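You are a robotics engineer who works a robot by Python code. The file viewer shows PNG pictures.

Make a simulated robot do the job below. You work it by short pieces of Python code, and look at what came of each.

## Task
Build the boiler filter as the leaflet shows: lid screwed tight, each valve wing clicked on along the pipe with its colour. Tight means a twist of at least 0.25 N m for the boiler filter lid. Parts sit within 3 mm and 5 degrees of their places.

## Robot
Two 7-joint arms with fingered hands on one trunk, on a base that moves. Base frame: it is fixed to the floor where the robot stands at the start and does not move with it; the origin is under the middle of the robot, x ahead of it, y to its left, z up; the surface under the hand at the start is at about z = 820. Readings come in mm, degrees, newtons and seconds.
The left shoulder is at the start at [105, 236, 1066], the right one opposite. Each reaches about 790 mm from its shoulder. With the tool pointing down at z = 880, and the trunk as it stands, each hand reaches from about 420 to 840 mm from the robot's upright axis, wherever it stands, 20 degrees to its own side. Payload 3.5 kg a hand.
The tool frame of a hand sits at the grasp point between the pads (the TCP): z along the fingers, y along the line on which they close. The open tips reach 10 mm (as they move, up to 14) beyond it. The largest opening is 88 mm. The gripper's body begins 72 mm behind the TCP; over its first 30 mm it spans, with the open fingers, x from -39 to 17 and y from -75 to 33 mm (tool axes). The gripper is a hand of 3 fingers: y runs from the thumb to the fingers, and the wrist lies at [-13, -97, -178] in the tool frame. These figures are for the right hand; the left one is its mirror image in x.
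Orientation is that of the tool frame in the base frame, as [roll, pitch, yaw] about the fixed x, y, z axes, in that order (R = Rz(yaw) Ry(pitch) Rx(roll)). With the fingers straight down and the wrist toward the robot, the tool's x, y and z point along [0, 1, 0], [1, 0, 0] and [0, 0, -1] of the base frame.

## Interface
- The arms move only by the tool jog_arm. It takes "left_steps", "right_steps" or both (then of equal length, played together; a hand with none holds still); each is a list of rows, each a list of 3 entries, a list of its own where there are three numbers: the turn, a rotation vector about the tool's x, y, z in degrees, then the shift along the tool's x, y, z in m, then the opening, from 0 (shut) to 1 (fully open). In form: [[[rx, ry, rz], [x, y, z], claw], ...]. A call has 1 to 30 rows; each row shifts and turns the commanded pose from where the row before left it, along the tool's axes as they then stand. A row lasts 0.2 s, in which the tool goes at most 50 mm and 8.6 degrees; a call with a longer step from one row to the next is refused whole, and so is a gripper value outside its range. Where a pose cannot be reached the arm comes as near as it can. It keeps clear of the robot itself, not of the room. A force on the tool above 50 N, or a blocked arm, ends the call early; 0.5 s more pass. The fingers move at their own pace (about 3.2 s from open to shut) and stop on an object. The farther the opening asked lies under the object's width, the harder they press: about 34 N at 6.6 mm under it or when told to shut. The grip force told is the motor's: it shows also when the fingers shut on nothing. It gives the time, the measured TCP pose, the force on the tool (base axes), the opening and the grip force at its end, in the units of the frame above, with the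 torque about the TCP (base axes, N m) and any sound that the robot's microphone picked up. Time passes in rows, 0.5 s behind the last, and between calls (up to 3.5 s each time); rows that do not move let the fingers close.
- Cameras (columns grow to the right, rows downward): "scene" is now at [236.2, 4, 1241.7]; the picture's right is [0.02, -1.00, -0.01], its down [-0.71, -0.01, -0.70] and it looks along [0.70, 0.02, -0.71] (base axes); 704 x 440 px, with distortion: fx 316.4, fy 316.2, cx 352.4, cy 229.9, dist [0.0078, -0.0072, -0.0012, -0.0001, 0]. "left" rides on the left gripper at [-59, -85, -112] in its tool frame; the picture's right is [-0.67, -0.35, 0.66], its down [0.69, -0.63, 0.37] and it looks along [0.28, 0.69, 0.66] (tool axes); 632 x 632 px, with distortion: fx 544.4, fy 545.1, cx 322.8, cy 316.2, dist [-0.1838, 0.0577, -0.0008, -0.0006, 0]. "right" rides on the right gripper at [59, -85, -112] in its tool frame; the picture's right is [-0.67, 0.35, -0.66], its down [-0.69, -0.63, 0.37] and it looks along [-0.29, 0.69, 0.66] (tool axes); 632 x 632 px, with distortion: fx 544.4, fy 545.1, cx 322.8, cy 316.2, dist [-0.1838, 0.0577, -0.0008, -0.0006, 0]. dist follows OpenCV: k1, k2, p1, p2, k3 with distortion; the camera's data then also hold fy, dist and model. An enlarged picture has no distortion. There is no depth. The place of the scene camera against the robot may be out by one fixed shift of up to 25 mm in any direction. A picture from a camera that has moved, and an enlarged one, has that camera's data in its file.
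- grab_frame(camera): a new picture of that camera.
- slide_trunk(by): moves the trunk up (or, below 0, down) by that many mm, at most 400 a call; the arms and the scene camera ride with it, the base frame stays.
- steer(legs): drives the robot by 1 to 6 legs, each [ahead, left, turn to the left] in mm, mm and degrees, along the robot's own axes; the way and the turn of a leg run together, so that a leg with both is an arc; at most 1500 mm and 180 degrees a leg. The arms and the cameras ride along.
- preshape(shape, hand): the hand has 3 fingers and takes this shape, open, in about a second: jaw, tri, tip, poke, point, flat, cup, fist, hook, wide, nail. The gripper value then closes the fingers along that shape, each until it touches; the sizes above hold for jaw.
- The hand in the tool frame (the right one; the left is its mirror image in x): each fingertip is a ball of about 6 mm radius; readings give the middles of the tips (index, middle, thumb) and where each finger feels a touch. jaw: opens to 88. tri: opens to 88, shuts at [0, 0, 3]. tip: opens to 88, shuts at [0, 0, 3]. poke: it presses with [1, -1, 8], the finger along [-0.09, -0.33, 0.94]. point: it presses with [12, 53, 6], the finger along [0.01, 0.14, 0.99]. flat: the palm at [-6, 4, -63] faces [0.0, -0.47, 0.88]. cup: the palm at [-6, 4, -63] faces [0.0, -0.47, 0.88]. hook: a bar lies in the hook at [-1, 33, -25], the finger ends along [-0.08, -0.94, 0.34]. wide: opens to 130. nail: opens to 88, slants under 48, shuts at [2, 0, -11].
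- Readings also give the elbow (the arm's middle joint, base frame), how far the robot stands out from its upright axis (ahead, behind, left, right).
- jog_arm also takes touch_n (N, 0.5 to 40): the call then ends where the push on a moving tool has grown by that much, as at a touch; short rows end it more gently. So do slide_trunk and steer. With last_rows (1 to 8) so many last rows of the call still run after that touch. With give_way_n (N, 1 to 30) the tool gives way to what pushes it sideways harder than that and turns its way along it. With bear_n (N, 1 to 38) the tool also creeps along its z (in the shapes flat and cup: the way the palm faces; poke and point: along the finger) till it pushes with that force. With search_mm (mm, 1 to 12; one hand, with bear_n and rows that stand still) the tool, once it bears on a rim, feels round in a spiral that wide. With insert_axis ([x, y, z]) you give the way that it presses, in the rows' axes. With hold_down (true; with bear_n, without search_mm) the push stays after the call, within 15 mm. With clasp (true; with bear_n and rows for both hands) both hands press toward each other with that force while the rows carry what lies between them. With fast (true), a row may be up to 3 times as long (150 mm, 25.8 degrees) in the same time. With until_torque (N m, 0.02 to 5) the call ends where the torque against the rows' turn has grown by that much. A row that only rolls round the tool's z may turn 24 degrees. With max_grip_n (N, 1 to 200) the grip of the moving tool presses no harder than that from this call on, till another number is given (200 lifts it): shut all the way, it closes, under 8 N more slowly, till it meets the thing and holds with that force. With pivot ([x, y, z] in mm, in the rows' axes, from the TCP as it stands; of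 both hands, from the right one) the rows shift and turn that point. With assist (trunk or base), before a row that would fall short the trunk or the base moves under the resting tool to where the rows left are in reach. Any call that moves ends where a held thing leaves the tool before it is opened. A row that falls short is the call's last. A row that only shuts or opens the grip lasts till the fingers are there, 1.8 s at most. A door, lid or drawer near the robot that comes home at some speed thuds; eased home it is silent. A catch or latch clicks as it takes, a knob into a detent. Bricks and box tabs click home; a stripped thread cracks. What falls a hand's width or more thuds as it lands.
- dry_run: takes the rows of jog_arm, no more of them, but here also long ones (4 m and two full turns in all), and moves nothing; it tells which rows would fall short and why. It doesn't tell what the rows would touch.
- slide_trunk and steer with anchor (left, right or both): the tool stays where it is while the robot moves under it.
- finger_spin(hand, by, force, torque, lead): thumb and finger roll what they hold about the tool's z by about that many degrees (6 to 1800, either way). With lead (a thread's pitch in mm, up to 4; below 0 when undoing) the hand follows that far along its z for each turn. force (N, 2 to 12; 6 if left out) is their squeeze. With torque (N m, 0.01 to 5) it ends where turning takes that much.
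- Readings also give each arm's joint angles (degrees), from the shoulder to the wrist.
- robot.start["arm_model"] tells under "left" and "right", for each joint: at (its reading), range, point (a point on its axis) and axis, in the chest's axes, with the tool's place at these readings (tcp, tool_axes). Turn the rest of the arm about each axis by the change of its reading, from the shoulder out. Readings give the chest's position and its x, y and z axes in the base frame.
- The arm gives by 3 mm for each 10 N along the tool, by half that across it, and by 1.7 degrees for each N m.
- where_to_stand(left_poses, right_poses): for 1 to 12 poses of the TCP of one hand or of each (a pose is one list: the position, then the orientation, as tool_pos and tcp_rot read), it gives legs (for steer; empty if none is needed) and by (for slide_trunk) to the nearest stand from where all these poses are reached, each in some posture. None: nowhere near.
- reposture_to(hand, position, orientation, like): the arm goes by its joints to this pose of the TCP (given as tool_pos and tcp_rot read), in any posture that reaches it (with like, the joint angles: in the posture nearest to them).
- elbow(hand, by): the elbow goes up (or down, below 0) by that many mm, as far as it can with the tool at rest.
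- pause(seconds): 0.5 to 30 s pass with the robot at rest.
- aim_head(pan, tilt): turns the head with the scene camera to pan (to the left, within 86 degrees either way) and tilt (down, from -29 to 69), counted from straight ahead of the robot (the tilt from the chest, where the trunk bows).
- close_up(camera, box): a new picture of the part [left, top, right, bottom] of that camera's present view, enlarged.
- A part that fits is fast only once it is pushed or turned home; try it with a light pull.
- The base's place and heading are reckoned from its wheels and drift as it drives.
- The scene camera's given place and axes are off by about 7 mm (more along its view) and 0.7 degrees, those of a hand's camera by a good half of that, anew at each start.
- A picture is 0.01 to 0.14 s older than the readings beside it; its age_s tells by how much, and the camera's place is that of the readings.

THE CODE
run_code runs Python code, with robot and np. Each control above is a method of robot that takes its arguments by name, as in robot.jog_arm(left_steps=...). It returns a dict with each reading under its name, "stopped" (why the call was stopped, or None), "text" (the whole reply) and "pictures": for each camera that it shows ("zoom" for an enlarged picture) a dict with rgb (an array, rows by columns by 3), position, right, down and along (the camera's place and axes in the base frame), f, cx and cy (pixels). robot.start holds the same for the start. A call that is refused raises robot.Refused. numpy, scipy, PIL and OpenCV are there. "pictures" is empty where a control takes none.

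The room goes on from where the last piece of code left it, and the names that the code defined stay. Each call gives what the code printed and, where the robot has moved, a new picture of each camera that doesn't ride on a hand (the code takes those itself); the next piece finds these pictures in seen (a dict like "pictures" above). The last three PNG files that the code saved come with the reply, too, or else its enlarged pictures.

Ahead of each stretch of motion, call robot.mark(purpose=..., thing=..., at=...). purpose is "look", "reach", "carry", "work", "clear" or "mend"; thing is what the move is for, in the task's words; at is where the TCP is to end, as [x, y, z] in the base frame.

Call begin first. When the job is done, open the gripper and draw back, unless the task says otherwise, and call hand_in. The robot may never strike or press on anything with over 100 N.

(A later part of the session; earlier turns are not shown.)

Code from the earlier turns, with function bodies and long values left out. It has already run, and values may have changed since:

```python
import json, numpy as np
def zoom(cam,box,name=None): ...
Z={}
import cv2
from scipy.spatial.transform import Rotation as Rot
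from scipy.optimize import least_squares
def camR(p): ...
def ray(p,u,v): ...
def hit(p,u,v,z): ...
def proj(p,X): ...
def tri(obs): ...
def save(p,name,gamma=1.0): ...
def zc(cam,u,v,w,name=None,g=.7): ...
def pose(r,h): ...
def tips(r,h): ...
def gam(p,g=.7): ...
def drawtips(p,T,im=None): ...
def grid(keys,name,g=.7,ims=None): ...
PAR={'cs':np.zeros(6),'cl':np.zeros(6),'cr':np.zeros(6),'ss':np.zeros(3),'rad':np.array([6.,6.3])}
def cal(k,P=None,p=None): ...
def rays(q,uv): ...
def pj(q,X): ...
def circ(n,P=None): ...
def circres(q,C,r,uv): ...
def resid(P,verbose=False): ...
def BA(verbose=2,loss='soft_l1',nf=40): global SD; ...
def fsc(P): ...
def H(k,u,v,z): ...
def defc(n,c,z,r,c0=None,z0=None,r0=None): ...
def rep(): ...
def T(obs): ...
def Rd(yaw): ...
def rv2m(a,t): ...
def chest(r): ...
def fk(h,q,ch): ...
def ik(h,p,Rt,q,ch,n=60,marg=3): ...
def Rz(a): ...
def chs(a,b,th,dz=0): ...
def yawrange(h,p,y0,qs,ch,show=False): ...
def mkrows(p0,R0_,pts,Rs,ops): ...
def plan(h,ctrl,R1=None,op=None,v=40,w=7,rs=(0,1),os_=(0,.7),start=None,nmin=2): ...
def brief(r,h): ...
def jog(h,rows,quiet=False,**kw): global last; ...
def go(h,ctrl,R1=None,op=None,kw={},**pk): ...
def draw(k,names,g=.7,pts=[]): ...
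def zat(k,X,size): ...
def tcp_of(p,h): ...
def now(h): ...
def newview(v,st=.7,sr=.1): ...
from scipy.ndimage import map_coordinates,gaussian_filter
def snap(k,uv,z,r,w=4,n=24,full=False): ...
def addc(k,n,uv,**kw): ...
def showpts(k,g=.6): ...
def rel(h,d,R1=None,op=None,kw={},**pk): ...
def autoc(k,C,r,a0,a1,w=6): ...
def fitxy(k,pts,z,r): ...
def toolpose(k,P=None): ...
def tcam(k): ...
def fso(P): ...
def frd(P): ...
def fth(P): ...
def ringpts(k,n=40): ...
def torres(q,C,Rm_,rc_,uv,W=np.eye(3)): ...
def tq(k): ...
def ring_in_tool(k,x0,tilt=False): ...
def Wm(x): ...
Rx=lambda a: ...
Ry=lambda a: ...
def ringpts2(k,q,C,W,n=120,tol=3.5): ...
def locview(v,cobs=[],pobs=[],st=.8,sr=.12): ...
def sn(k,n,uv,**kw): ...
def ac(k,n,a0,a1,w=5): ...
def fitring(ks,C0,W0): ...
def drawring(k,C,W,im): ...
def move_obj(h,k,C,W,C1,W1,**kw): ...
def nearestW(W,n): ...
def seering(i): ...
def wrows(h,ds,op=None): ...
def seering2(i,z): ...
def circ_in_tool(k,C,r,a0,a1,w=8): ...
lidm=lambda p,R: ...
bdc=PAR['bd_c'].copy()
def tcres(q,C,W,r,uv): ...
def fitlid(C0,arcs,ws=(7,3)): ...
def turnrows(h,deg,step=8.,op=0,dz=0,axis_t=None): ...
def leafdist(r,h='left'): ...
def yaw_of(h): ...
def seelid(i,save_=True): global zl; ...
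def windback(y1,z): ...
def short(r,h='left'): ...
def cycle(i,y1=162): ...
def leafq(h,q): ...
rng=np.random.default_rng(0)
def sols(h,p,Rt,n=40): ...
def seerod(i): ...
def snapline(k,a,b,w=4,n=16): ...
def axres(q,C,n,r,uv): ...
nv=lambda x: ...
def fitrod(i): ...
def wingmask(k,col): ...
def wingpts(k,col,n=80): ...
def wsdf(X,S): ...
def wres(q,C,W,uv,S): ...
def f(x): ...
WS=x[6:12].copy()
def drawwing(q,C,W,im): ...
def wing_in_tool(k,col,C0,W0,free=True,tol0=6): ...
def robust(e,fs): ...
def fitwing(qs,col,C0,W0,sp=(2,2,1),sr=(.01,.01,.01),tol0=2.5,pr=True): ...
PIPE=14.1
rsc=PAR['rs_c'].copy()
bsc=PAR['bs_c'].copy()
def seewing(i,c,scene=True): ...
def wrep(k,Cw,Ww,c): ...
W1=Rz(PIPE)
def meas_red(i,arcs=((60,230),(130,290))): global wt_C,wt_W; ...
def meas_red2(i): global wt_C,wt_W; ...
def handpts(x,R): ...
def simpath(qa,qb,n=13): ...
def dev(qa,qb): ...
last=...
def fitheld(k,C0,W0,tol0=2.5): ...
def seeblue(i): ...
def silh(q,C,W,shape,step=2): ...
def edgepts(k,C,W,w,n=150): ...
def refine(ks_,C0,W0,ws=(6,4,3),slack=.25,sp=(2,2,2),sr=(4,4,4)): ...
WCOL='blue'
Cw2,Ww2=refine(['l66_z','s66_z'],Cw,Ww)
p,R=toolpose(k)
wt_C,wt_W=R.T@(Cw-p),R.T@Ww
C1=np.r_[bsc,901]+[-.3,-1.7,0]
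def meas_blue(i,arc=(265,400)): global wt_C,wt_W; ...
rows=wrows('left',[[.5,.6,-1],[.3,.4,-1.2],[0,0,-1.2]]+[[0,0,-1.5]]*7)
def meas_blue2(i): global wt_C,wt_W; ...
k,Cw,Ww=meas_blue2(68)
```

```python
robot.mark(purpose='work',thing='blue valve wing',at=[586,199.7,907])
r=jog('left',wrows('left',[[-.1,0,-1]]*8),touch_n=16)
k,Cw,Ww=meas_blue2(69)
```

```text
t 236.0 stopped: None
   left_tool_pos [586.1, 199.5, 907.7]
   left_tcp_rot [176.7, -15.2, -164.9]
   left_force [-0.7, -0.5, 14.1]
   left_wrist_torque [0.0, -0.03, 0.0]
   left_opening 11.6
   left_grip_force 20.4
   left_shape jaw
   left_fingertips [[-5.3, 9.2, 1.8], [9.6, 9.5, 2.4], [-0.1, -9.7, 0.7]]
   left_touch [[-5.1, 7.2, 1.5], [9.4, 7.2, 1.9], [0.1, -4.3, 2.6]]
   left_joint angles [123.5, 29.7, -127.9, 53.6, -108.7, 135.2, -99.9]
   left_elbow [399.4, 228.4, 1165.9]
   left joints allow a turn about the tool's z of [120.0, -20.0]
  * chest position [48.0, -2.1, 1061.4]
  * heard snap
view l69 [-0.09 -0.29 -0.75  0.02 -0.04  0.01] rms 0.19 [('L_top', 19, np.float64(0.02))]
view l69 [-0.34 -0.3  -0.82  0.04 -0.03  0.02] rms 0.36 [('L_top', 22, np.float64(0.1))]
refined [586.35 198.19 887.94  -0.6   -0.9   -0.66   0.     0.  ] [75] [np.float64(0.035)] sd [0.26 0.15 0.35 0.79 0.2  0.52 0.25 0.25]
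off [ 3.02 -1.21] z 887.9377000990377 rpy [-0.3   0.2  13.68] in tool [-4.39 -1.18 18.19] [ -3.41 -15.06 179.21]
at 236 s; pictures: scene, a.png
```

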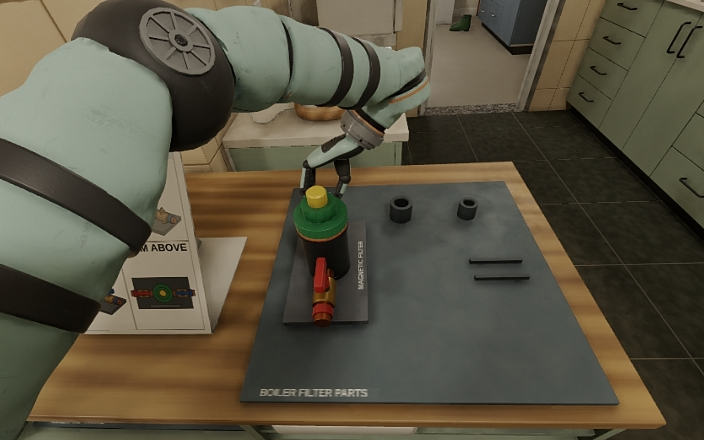

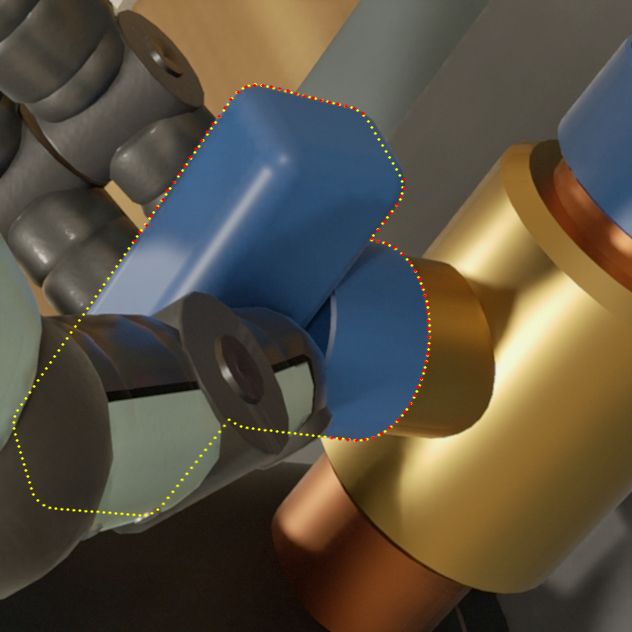

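```python
robot.mark(purpose='work',thing='blue valve wing',at=[586,199.7,910])
r=jog('left',wrows('left',[[0,0,2.5],[0,0,3],[0,0,2.5],[0,0,1.5],[0,0,0],[0,0,0]]),quiet=True);short(r);print(r.get('left_mean force'),r.get('heard'))
k,Cw,Ww=meas_blue2(70)
```

```text
t 237.3 None [585.9, 199.2, 909.9] [176.6, -15.6, -164.8] F [-0.9, -0.2, -7.8] T [-0.02, -0.02, -0.04] op 11.4 20.3 [[-5.3, 7.2, 1.3], [8.9, 6.8, 2.6], [-0.7, -5.0, 2.2]] []
[0.54, -1.19, -6.8] None
view l70 [-0.41 -1.02 -2.47  0.03 -0.03  0.04] rms 0.41 [('L_top', 17, np.float64(0.06))]
view l70 [-0.12 -1.59 -2.34  0.01 -0.04  0.04] rms 0.14 [('L_top', 22, np.float64(-0.01))]
refined [587.09 197.76 888.52   1.36   0.01   0.53   0.     0.  ] [79] [np.float64(0.037)] sd [0.26 0.15 0.35 0.68 0.19 0.41 0.25 0.25]
off [ 3.77 -1.64] z 888.5196236523409 rpy [ 1.11  0.44 14.24] in tool [-5.44 -1.6  19.57] [ -2.19 -15.03 179.76]
at 237 s; pictures: scene, a.png
```

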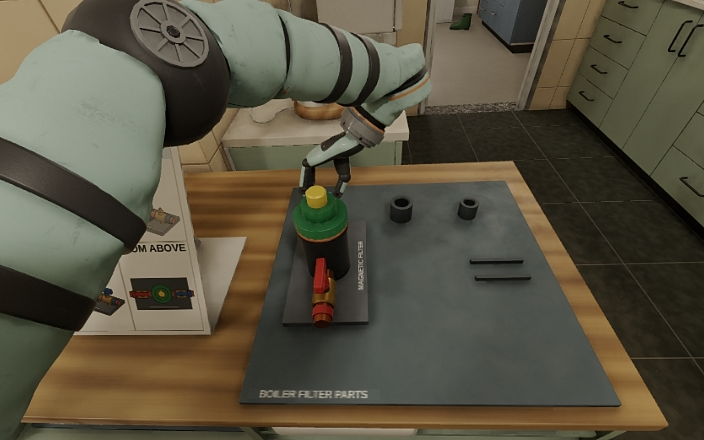

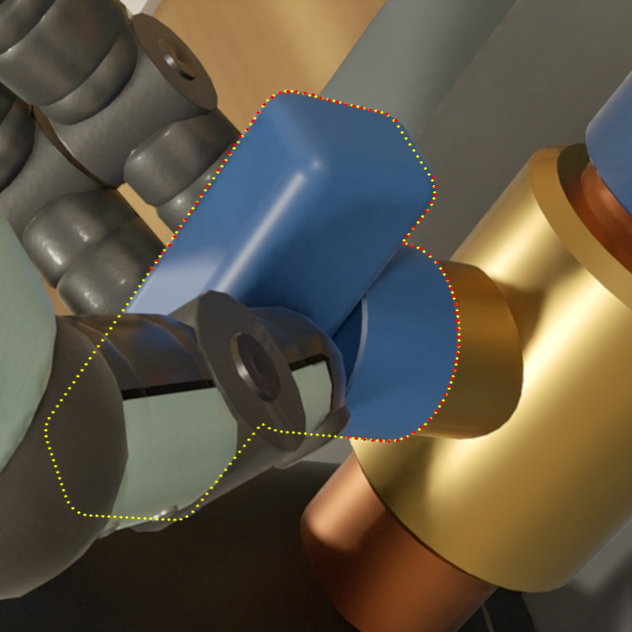

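```python
tgt=np.array([530,170,1120.]);Rt=Rd(170)
robot.mark(purpose='clear',thing='blue valve wing',at=tgt.tolist())
r=jog('left',wrows('left',[[0,0,-1.5],[0,0,0]],[.12,.38]),quiet=True);short(r)
assert r['left_opening']>26 and not r.get('left_touch')
p=pose(last,'left')[0]
r=go('left',[p+[2,0,20],p+[10,0,90],[575,185,1100],tgt],Rt,op=1.0,v=26,rs=(.3,1),os_=(.15,.7));print(leafdist(last))
newview('l71',1.,.12);newview('s71',.4,.08)
zat('l71_all',np.r_[bdc,915],240);zat('l71_b',np.r_[bsc,900],85);zat('l71_r',np.r_[rsc,900],85);zat('l71_lid',np.r_[bdc,965],100)
zat('s71_all',np.r_[bdc-[15,4],915],330);zat('s71_r',np.r_[rsc,900],130);zat('s71_lid',np.r_[bdc,960],160)
grid(['l71_all','s71_all','l71_lid','s71_lid'],'c.png')
```

```text
t 238.8 None [586.6, 198.8, 910.7] [176.4, -15.5, -164.7] F [-0.4, -0.5, 0.0] T [0.02, 0.02, 0.01] op 33.9 0.0 None []
t 241.7 stopped: None
   left_tool_pos [529.5, 172.6, 1119.1]
   left_tcp_rot [180.0, 0.3, 169.8]
   left_force [0.2, -0.1, -0.3]
   left_wrist_torque [-0.01, -0.03, 0.0]
   left_opening 87.5
   left_grip_force 0.1
   left_shape jaw
   left_fingertips [[-5.0, 49.1, 2.5], [9.1, 49.3, 2.7], [0.1, -49.7, 1.2]]
   left_joint angles [155.5, 47.3, -121.3, 85.4, -113.5, 131.1, -101.3]
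   left_elbow [289.4, 281.8, 1321.0]
   left joints allow a turn about the tool's z of [100.0, -50.0]
  * chest position [47.7, -0.8, 1063.2]
   rows 12 err [-0.5  2.6 -0.9]
[333, 314, 311, 181]
at 242 s; pictures: scene, c.png
```

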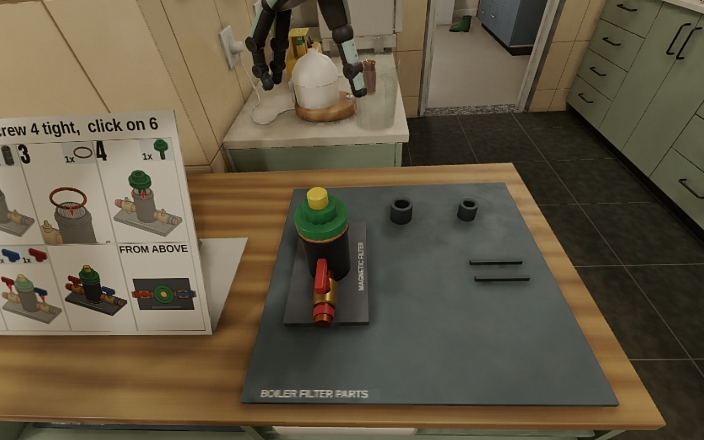

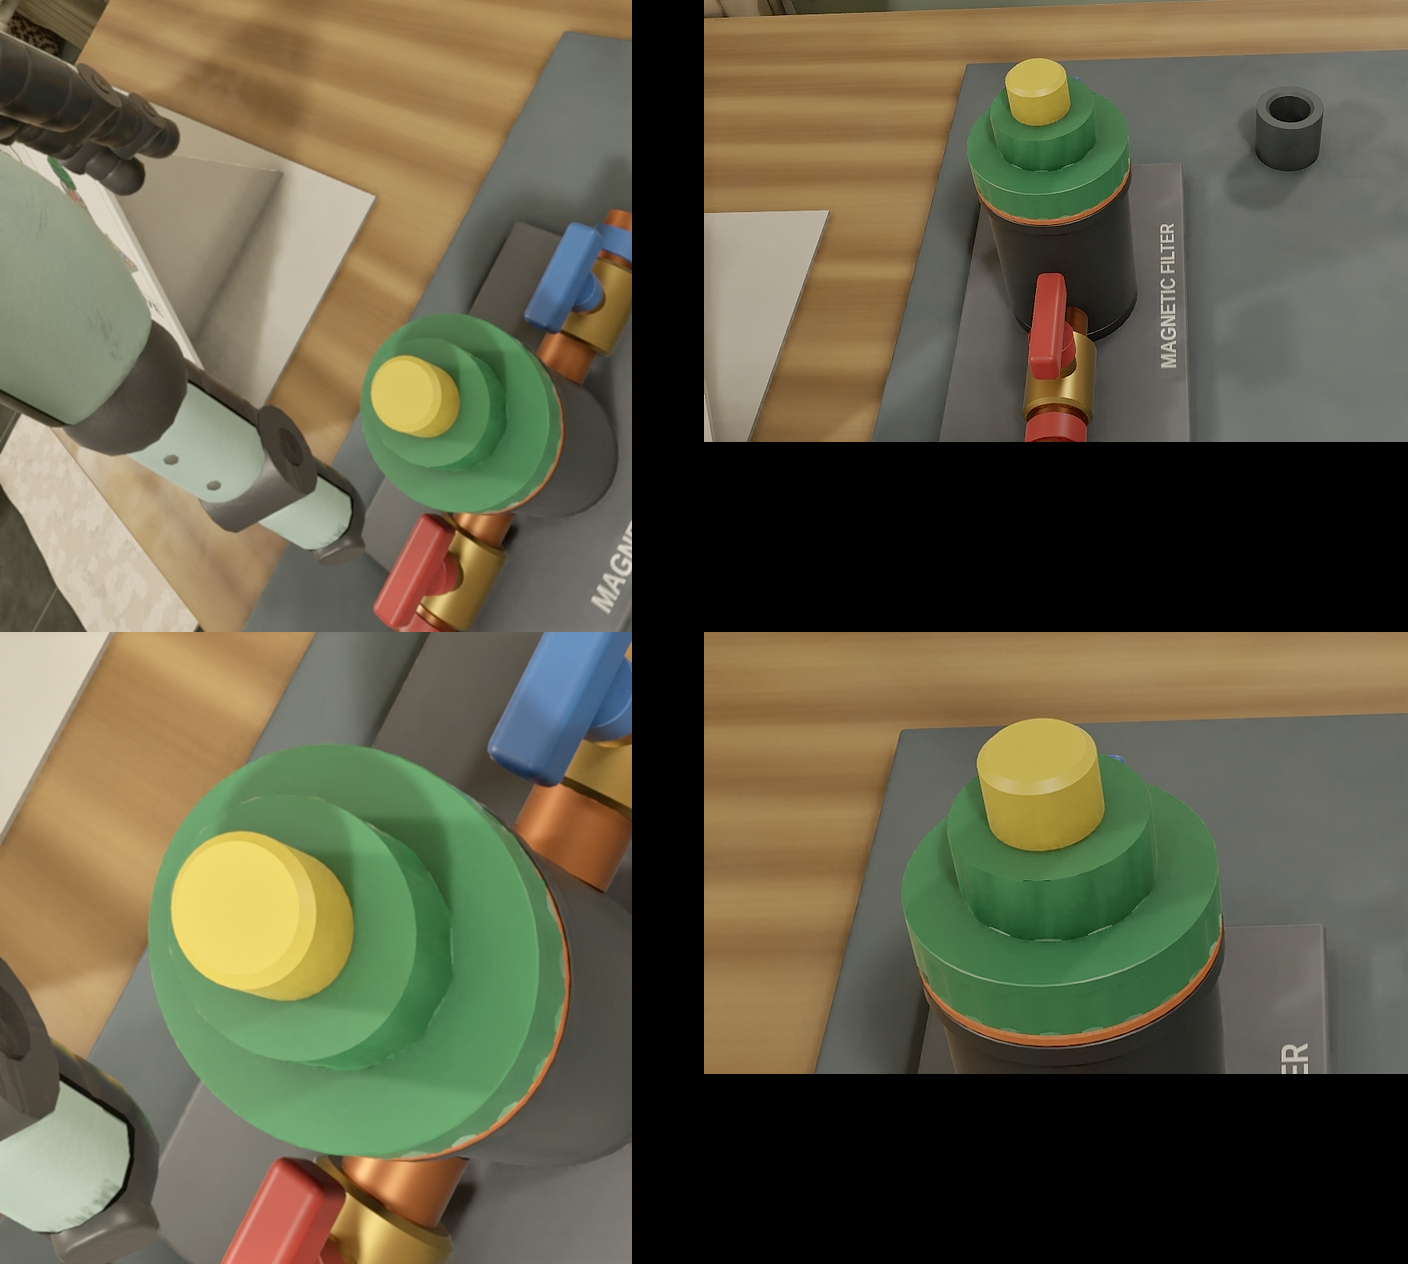

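```python
for w in(9,3):
    locview('l71',[ac('l71_lid','L_top',200,400,w)],[('l71_all','plFL',516,223),('l71_all','leafb',375,197),('l71_all','matFL',565,31),('l71_all','plNL',363,549)],st=1.)
    locview('s71',[ac('s71_lid','bd_fl',135,280,min(w,3))],[('s71_lid','plFR',619,293)],.4,.08)
WCOL='blue';Cb,Wb=refine(['l71_b'],np.r_[bsc,886.8],Rz(PIPE),ws=(9,6,4,3),sp=(.5,.5,1),sr=(1,1,6));print('blue',Cb[:2]-bsc,Cb[2],Rot.from_matrix(Wb).as_euler('xyz',degrees=True))
import shutil;shutil.copy('a.png','b.png')
WCOL='red';Cr,Wr=refine(['l71_r','s71_r'],np.r_[rsc,886.8],Rz(PIPE),ws=(9,6,4,3),sp=(1,1,1),sr=(2,2,6));print('red',Cr[:2]-rsc,Cr[2],Rot.from_matrix(Wr).as_euler('xyz',degrees=True))
print('boss z',PAR['boss_z'],'pipe',PIPE,'rod top',fitxy('s71_lid',autoc('s71_lid',np.r_[bdc,988.9],11.04,0,350,5),988.9,11.04),bdc,last['right_opening'])
```

```text
view l71 [-0.7   0.46 -0.74  0.09  0.01 -0.09] rms 1.67 [('L_top', 24, np.float64(0.29))]
view s71 [-0.04 -0.18 -0.02 -0.02  0.01 -0.01] rms 0.73 [('bd_fl', 18, np.float64(-0.3))]
view l71 [-0.71  0.46 -0.75  0.09  0.01 -0.09] rms 1.67 [('L_top', 24, np.float64(0.29))]
view s71 [-0.23 -0.17 -0.19 -0.04  0.06  0.01] rms 0.42 [('bd_fl', 20, np.float64(-0.21))]
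refined [583.52 198.43 888.67  -0.87   1.04   0.68   0.     0.  ] [120] [np.float64(0.024)] sd [0.07 0.17 0.55 0.19 0.28 0.13 0.25 0.25]
blue [ 0.19 -0.97] 888.6701614962968 [-0.87  1.05 14.77]
refined [447.93 165.02 887.11  -0.96   0.27  -0.26   0.04   0.34] [131, 118] [np.float64(0.041), np.float64(0.053)] sd [0.1  0.07 0.26 0.1  0.22 0.08 0.07 0.22]
red [ 0.32 -0.5 ] 887.1101738492865 [-0.96  0.26 13.83]
boss z [886.31] pipe 14.1 rod top (array([515.29, 182.98]), 0.2, 21) [515.52 182.48] 43.1
at 242 s; pictures: b.png, a.png
```

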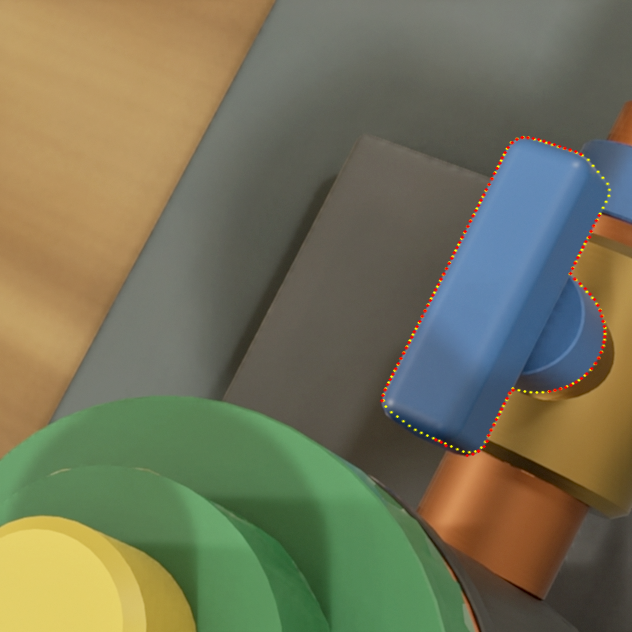

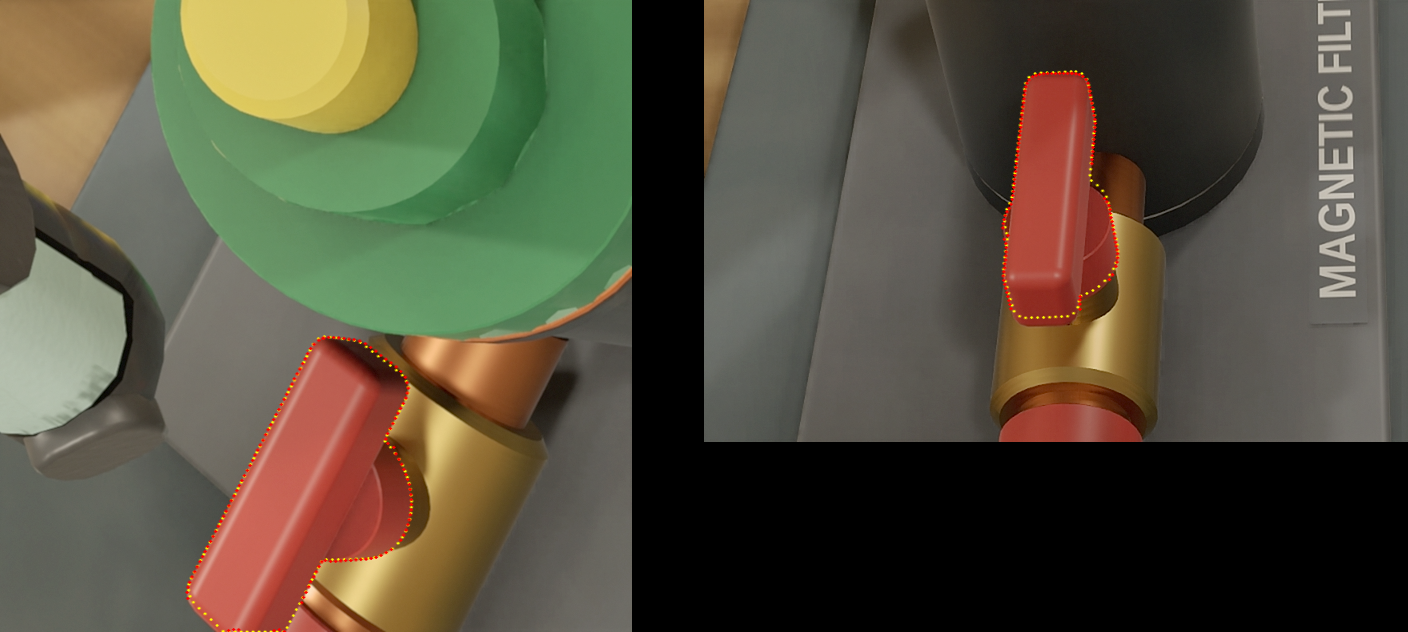

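Request:
hand_in()

```text
Handed in.
```

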